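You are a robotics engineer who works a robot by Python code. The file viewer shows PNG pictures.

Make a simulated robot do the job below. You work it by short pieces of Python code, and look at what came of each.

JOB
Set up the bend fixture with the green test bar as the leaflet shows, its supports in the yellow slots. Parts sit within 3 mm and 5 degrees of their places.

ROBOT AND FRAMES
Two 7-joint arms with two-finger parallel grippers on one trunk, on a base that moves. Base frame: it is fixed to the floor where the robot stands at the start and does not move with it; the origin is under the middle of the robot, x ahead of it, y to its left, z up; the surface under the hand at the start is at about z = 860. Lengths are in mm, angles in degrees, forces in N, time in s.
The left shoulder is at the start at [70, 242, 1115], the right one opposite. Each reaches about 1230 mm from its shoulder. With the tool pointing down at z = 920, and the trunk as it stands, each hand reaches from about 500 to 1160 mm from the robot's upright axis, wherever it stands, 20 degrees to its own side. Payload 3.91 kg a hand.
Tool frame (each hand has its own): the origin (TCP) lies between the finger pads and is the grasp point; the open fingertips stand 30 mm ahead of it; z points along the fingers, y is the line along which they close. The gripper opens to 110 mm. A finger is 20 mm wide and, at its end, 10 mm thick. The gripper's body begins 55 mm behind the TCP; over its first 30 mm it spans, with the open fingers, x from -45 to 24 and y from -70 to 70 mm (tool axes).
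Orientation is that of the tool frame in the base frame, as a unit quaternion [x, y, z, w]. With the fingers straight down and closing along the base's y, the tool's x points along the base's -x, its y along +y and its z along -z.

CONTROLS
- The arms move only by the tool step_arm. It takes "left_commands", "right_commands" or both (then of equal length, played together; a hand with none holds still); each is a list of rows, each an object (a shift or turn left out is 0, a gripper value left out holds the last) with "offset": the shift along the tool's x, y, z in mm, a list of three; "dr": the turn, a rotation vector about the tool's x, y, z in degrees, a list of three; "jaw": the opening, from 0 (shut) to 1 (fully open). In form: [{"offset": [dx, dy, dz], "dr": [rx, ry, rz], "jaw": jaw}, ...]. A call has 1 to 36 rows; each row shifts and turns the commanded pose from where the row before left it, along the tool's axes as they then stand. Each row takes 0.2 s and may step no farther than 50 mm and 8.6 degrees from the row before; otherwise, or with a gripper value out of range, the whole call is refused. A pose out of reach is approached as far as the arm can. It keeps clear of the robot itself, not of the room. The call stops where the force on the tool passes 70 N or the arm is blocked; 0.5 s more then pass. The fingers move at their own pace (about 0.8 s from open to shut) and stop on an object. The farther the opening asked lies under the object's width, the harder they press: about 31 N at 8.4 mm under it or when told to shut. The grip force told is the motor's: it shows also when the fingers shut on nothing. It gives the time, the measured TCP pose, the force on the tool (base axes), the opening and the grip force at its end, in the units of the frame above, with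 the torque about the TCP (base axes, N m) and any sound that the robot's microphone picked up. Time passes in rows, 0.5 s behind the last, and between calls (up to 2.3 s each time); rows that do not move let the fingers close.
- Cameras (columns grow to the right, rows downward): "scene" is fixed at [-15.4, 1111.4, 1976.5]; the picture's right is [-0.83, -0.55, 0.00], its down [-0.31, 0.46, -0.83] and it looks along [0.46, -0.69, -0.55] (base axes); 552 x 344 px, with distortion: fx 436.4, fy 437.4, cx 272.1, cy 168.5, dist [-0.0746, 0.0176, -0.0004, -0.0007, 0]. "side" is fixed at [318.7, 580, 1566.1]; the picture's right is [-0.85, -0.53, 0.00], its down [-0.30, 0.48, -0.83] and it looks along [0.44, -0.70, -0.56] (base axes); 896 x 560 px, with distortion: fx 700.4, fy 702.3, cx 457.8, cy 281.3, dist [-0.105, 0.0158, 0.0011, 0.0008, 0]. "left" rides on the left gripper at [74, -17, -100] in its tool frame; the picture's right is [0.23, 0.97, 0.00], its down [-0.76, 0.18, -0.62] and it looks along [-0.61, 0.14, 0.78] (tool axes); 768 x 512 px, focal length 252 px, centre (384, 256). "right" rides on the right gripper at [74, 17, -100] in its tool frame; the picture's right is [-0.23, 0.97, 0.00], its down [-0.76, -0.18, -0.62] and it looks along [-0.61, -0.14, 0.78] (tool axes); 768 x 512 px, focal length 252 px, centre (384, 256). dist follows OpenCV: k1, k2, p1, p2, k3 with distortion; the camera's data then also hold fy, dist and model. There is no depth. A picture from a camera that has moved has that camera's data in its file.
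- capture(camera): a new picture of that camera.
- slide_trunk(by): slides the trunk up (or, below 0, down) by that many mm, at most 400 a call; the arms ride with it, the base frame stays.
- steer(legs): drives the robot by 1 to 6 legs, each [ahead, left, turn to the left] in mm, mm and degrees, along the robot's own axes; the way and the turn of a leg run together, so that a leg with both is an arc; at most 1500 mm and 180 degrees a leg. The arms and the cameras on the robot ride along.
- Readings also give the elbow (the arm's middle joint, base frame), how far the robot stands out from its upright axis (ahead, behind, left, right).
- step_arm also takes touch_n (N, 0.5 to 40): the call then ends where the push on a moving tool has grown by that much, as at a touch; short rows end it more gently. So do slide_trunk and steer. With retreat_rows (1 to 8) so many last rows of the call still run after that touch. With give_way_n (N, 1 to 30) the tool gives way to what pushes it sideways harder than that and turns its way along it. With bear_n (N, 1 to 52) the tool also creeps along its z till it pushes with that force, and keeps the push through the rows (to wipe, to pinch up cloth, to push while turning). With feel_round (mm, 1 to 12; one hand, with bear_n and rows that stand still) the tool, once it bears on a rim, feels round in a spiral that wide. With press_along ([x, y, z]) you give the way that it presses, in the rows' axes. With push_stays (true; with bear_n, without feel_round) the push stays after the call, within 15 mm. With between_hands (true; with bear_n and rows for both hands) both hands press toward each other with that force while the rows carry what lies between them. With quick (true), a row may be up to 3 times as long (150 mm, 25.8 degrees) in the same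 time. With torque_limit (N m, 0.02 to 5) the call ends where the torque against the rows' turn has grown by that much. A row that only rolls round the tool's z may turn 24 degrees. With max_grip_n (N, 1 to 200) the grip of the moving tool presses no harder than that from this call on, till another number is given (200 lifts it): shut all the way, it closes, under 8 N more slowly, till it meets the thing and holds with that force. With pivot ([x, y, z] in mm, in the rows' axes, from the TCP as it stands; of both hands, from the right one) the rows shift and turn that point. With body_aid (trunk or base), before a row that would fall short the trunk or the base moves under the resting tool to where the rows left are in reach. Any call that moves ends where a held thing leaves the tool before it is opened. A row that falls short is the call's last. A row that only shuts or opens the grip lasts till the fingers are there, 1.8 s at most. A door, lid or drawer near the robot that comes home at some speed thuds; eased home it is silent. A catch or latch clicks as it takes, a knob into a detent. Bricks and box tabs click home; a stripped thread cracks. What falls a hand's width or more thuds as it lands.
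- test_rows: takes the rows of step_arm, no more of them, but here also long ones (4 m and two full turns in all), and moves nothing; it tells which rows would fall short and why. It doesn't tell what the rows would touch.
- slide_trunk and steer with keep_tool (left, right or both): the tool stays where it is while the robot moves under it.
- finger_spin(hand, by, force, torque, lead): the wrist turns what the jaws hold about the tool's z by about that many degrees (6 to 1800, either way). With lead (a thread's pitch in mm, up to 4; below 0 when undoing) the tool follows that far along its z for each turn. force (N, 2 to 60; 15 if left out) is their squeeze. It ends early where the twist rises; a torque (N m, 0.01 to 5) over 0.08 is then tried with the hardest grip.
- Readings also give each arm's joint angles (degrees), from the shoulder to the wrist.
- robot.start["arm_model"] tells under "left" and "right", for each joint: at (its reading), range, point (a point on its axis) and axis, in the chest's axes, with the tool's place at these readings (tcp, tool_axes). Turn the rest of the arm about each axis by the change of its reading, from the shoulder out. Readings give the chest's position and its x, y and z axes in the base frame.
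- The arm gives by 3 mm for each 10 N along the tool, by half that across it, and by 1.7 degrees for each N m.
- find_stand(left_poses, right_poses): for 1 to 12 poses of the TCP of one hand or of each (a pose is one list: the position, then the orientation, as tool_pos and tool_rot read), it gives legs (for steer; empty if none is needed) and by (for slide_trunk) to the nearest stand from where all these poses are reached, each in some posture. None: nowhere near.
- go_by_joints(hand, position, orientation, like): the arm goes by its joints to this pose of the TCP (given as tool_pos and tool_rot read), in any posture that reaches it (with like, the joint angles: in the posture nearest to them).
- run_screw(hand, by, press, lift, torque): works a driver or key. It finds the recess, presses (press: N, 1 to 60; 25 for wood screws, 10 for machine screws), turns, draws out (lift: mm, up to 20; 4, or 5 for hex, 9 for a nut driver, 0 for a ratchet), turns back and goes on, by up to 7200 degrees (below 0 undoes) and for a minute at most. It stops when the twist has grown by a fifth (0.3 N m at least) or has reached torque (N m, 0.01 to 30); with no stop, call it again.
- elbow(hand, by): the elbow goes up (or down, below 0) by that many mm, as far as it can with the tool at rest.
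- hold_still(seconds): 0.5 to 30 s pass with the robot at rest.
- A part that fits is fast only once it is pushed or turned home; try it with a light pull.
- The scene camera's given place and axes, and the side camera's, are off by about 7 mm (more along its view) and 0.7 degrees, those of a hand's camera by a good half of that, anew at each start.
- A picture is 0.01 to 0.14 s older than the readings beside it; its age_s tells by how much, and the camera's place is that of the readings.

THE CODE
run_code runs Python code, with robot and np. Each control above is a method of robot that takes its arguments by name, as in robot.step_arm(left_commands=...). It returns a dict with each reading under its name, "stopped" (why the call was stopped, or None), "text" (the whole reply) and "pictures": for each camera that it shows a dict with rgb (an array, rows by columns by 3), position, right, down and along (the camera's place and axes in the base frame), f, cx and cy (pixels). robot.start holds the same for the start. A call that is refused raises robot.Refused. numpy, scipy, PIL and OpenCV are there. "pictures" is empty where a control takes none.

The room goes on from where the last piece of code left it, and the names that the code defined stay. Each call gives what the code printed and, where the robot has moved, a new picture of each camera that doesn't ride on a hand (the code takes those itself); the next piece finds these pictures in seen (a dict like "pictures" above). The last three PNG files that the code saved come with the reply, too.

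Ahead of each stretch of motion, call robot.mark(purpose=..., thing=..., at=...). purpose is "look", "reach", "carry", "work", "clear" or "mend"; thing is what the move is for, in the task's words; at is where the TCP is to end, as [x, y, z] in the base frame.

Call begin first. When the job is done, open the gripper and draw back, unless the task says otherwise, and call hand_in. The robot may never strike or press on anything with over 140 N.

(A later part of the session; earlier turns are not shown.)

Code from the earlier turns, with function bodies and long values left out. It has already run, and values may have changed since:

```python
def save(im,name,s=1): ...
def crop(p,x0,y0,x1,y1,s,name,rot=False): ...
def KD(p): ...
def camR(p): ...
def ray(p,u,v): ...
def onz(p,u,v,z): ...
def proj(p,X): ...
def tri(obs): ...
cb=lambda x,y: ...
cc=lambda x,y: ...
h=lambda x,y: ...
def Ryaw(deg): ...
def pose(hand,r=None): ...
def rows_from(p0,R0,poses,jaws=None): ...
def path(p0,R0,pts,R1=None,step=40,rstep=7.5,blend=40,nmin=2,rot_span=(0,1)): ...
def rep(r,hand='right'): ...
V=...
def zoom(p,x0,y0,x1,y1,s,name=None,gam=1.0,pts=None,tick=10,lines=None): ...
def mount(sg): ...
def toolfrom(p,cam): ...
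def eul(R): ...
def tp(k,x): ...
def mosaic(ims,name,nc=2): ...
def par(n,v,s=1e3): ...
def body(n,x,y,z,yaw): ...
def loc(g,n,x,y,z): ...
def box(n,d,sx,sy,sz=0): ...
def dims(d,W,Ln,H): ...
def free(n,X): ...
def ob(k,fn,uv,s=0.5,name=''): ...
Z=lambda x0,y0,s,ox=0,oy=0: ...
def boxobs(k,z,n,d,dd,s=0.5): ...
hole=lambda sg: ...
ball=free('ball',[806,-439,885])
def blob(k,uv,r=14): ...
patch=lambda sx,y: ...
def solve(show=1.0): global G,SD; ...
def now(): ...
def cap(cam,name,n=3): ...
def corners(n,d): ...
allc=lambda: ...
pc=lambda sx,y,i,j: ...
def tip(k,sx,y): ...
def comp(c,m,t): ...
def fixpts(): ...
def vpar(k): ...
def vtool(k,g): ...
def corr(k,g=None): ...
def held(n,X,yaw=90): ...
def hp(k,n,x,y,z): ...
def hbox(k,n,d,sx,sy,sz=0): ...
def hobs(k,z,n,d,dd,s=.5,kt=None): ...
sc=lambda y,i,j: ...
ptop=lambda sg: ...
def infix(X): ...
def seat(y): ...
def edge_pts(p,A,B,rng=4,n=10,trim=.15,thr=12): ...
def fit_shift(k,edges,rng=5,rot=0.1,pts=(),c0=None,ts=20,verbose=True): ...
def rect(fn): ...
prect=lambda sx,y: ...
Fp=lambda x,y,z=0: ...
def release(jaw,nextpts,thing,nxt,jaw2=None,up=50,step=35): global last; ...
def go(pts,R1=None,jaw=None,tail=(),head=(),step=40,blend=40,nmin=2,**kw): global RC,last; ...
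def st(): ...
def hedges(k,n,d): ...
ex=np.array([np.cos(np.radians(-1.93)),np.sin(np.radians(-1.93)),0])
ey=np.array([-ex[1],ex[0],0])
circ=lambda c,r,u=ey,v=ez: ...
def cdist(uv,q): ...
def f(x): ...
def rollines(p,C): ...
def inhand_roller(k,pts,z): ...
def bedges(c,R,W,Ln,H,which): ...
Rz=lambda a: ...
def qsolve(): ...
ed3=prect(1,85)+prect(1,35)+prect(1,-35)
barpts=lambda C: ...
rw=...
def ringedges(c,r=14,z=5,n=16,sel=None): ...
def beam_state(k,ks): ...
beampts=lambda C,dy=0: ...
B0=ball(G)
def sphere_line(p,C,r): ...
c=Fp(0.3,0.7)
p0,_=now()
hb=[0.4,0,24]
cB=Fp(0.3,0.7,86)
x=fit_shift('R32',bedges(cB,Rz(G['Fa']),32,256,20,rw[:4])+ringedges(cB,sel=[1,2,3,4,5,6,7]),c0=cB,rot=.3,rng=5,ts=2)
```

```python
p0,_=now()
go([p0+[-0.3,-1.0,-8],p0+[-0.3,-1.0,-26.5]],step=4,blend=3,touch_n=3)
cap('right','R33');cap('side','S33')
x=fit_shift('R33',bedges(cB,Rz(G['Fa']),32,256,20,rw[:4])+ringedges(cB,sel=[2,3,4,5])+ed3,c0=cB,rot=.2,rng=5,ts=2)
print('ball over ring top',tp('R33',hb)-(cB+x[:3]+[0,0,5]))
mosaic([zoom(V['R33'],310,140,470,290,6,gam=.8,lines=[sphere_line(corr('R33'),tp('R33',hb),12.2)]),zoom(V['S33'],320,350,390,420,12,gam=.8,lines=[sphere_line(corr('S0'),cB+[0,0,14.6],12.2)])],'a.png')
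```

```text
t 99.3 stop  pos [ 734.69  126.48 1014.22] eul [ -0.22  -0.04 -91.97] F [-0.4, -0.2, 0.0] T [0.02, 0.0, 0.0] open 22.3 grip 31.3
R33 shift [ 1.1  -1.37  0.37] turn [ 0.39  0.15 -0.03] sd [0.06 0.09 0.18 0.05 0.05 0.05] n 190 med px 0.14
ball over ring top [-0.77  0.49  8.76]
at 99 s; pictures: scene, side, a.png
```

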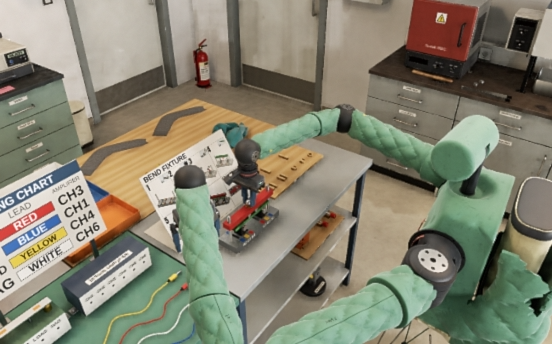

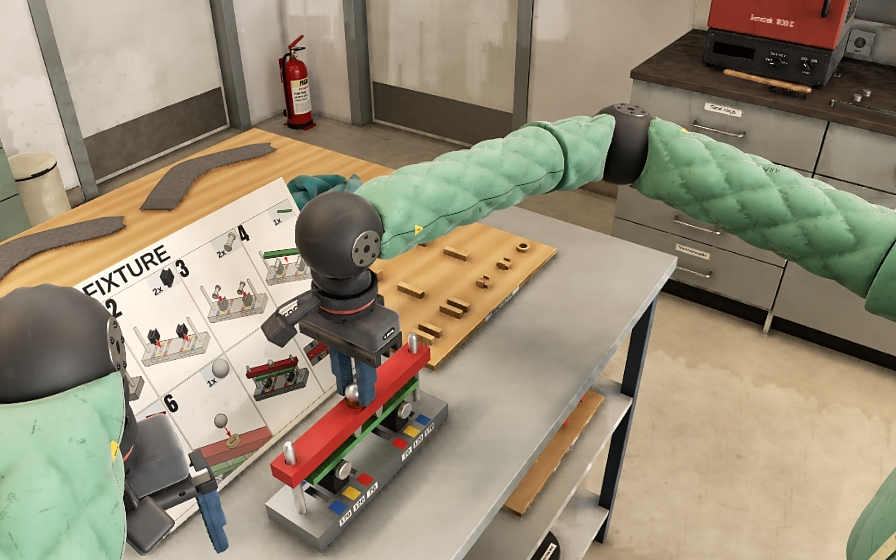

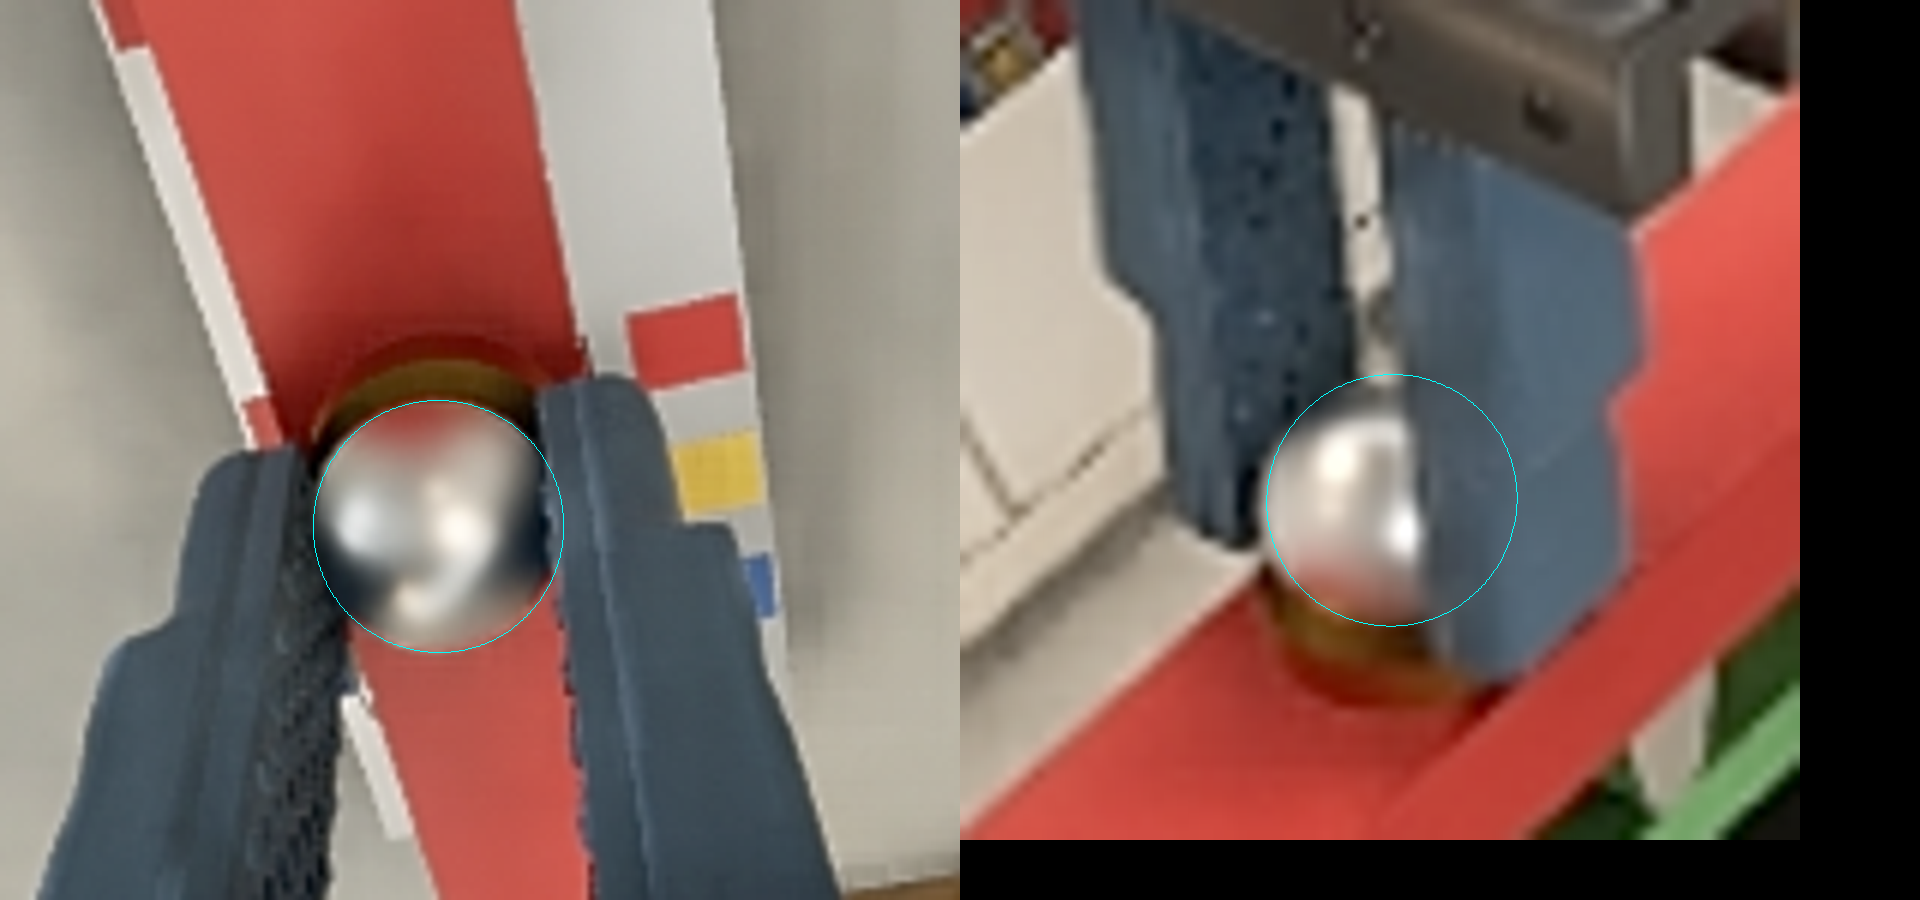

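```python
p0,_=now()
robot.mark(purpose='clear',thing='ball',at=[690,-120,1130])
last=robot.step_arm(right_commands=[{'jaw':0.42}]); st()
go([p0+[0,0,75],[690,-120,1130]],jaw=1.0,step=36,blend=35)
cap('side','S34');cap('left','L34')
xf=fit_shift('S34',prect(-1,35)+prect(-1,-35)+prect(-1,-60)+prect(-1,60)+prect(-1,85)+prect(-1,-85),c0=Fp(0,0),rng=3,ts=1)
xf0=fit_shift('S1',prect(-1,35)+prect(-1,-35)+prect(-1,-60)+prect(-1,60)+prect(-1,85)+prect(-1,-85),c0=Fp(0,0),rng=3,ts=1)
pS=corr('S0')
zoom(V['S34'],255,320,455,530,7,'a.png',.9,pts=proj(pS,beampts(Fp(0,0,86))[:4]+barpts(Fp(0,0,51))[:4]+[seat(60)[2],seat(-60)[2]]),lines=[sphere_line(pS,Fp(0,0,100.5),12.2),rollines(pS,Fp(0,60,34.5))[0],rollines(pS,Fp(0,-60,34.5))[0]])
pL=corr('L34')
zoom(V['L34'],0,160,280,340,6,'b.png',.9,pts=proj(pL,beampts(Fp(0,0,86))[:4]+barpts(Fp(0,0,51))[:4]),lines=[sphere_line(pL,Fp(0,0,100.5),12.2)])
```

```text
t 100.1 stop  pos [ 734.91  126.89 1014.7 ] eul [ -0.26  -0.09 -91.96] F [0.0, -0.6, -0.1] T [-0.01, 0.0, 0.02] open 46.1 grip 0.1
   right_mean force [0.04, 0.2, 0.11]
t 102.8 stop  pos [ 688.55 -119.58 1129.88] eul [  0.17   0.05 -91.97] F [-0.6, -0.8, 0.1] T [-0.03, 0.02, 0.0] open 109.9 grip 0.0
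S34 shift [-0.1   0.28  0.34] turn [-0.01 -0.03  0.01] sd [0.34 0.4  0.59 0.07 0.1  0.06] n 240 med px 0.07
S1 shift [-1.59  1.02  5.07] turn [-0.06 -6.78  0.13] sd [0.57 0.68 1.06 0.11 0.74 0.08] n 240 med px 0.19
at 103 s; pictures: scene, side, a.png, b.png
```

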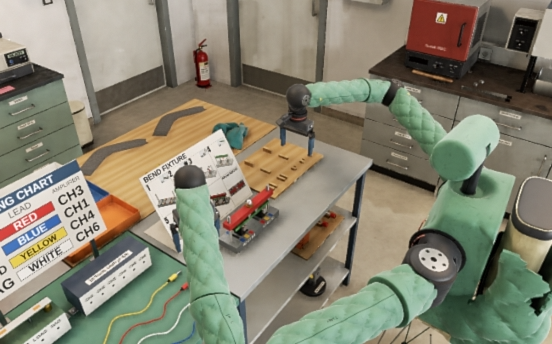

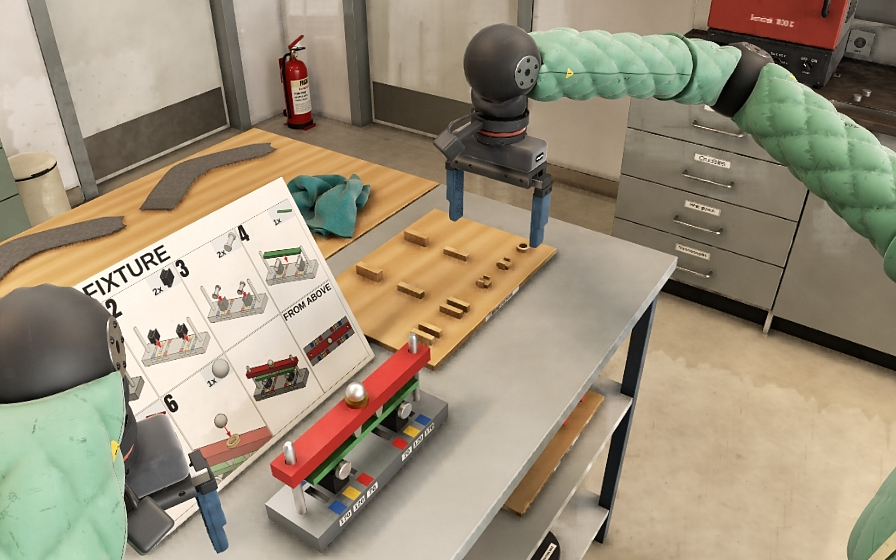

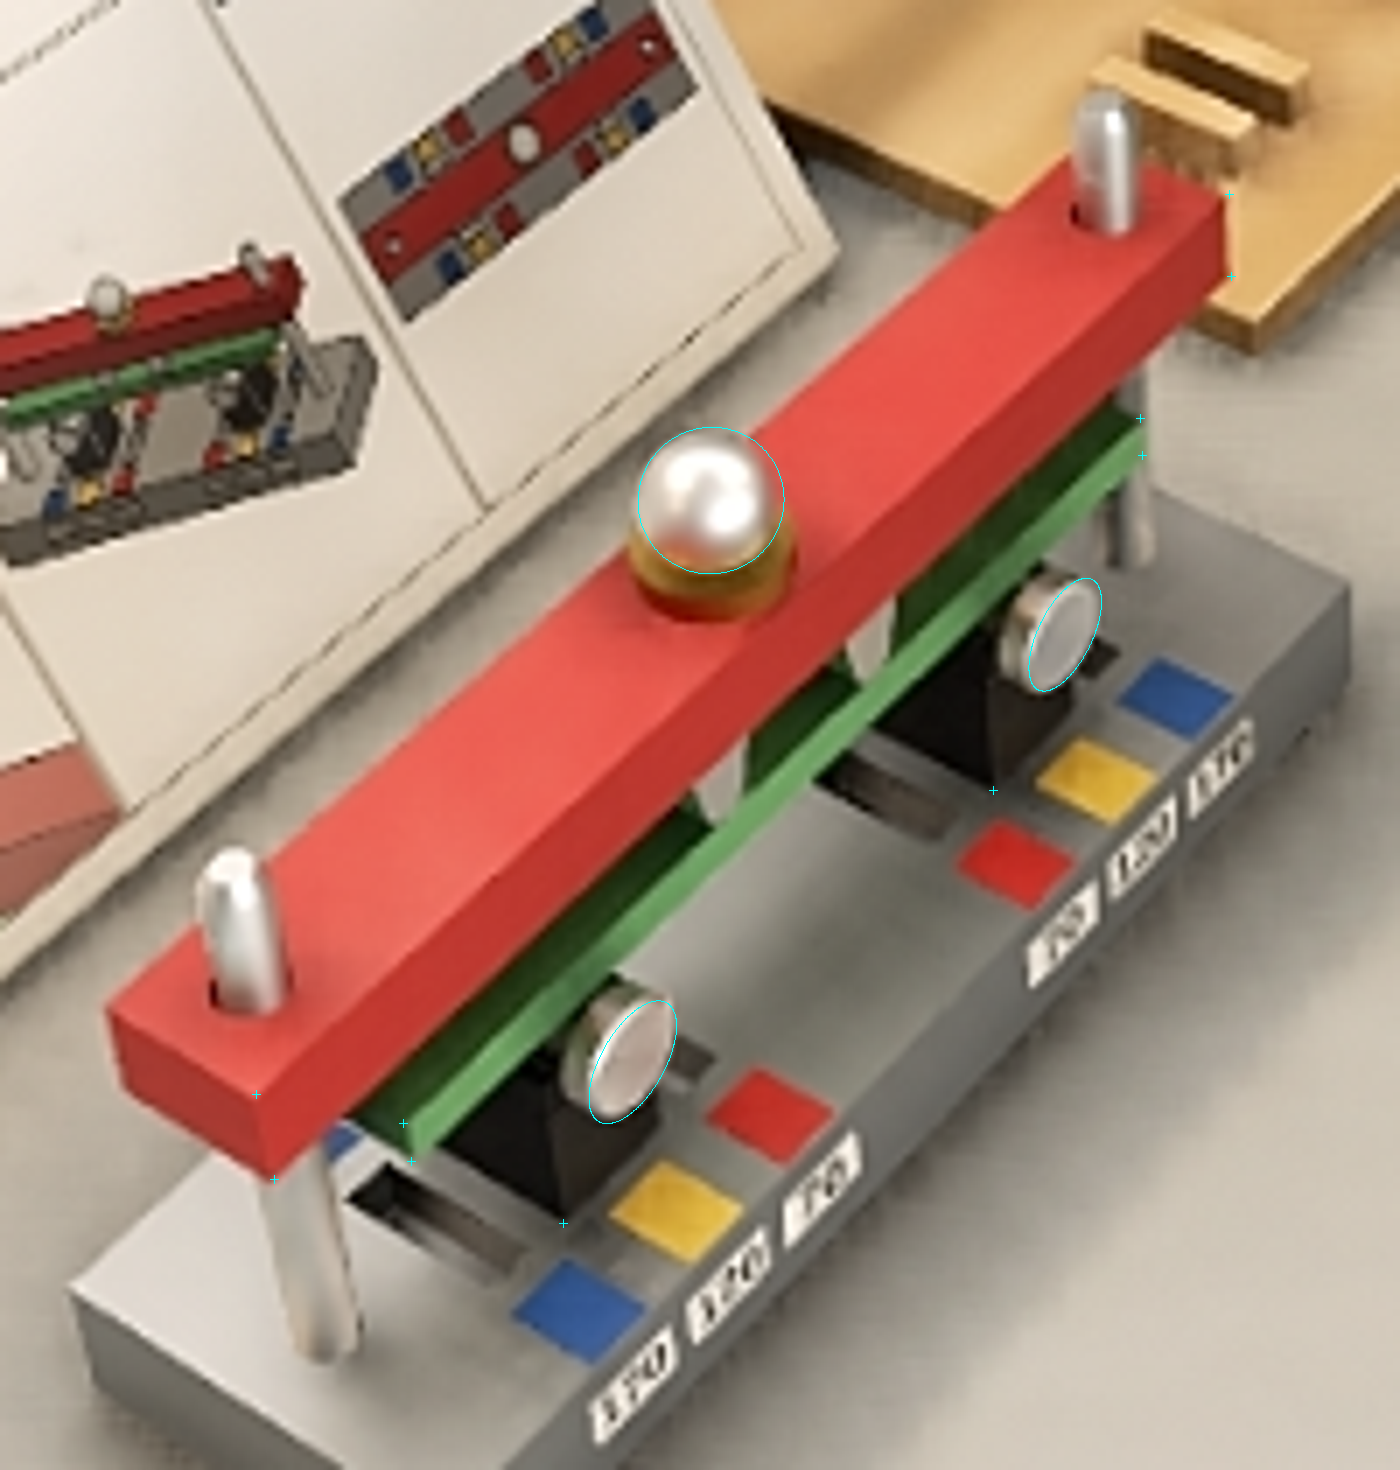

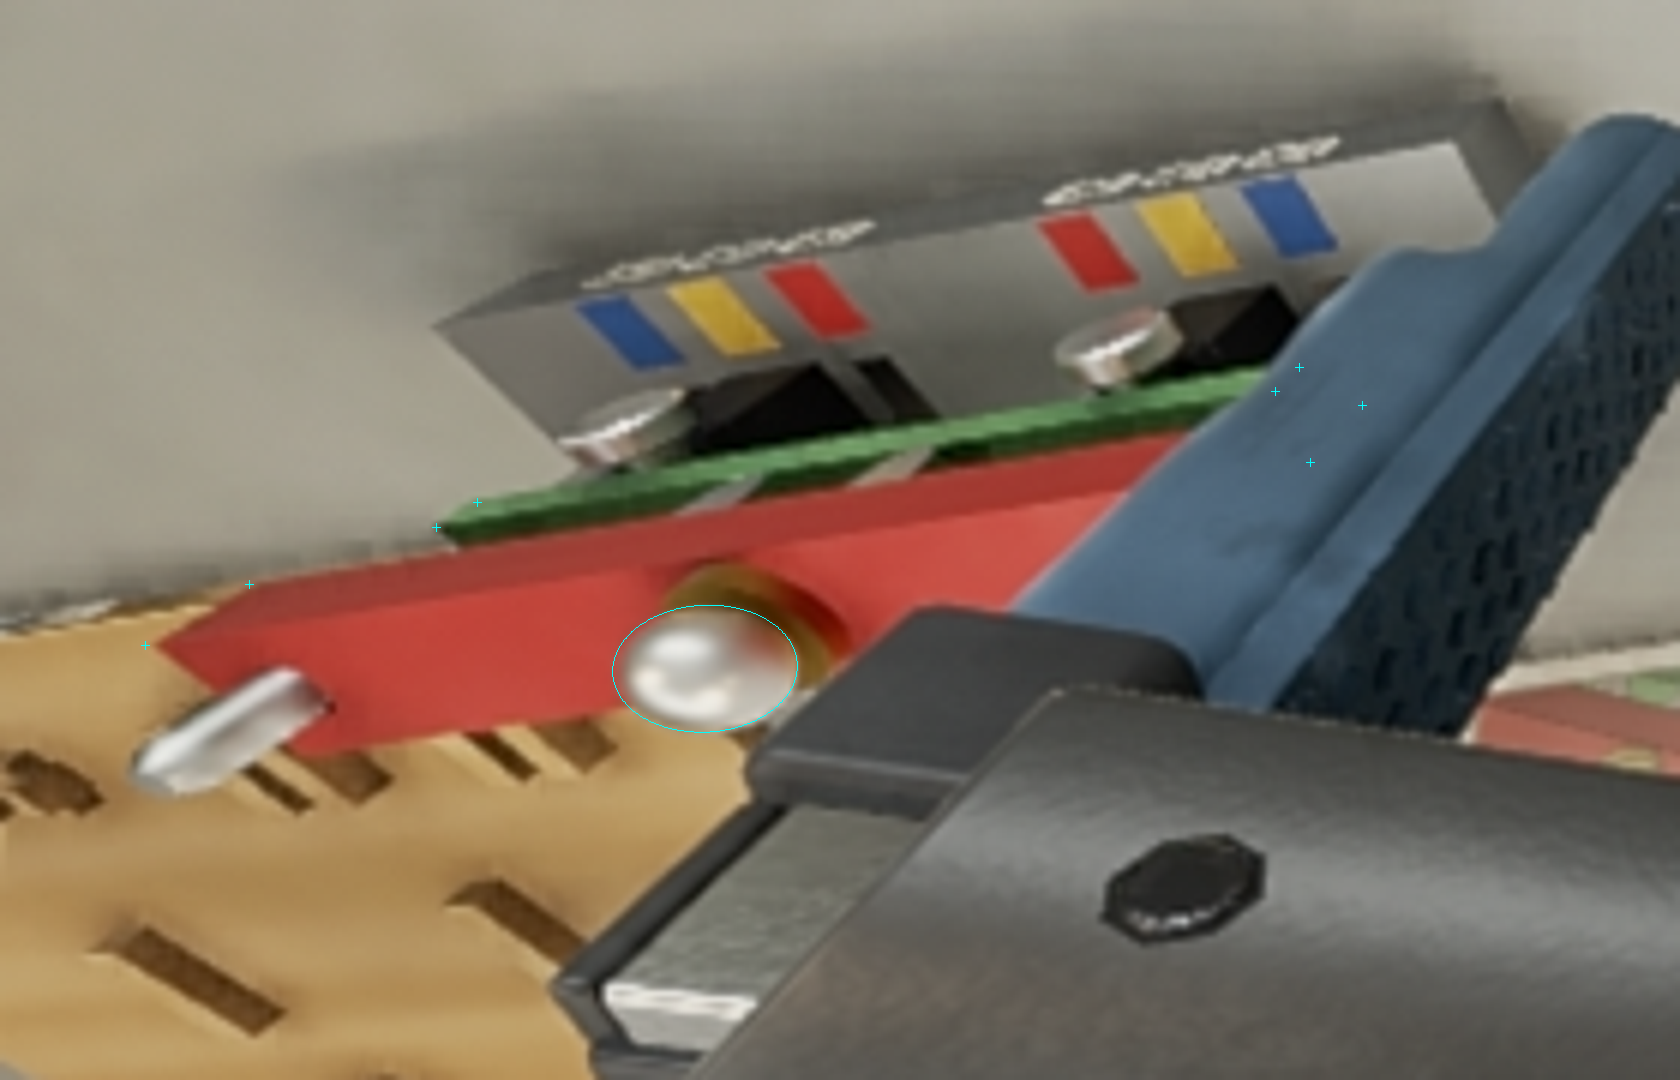

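Request:
hand_in()

```text
Handed in.
```

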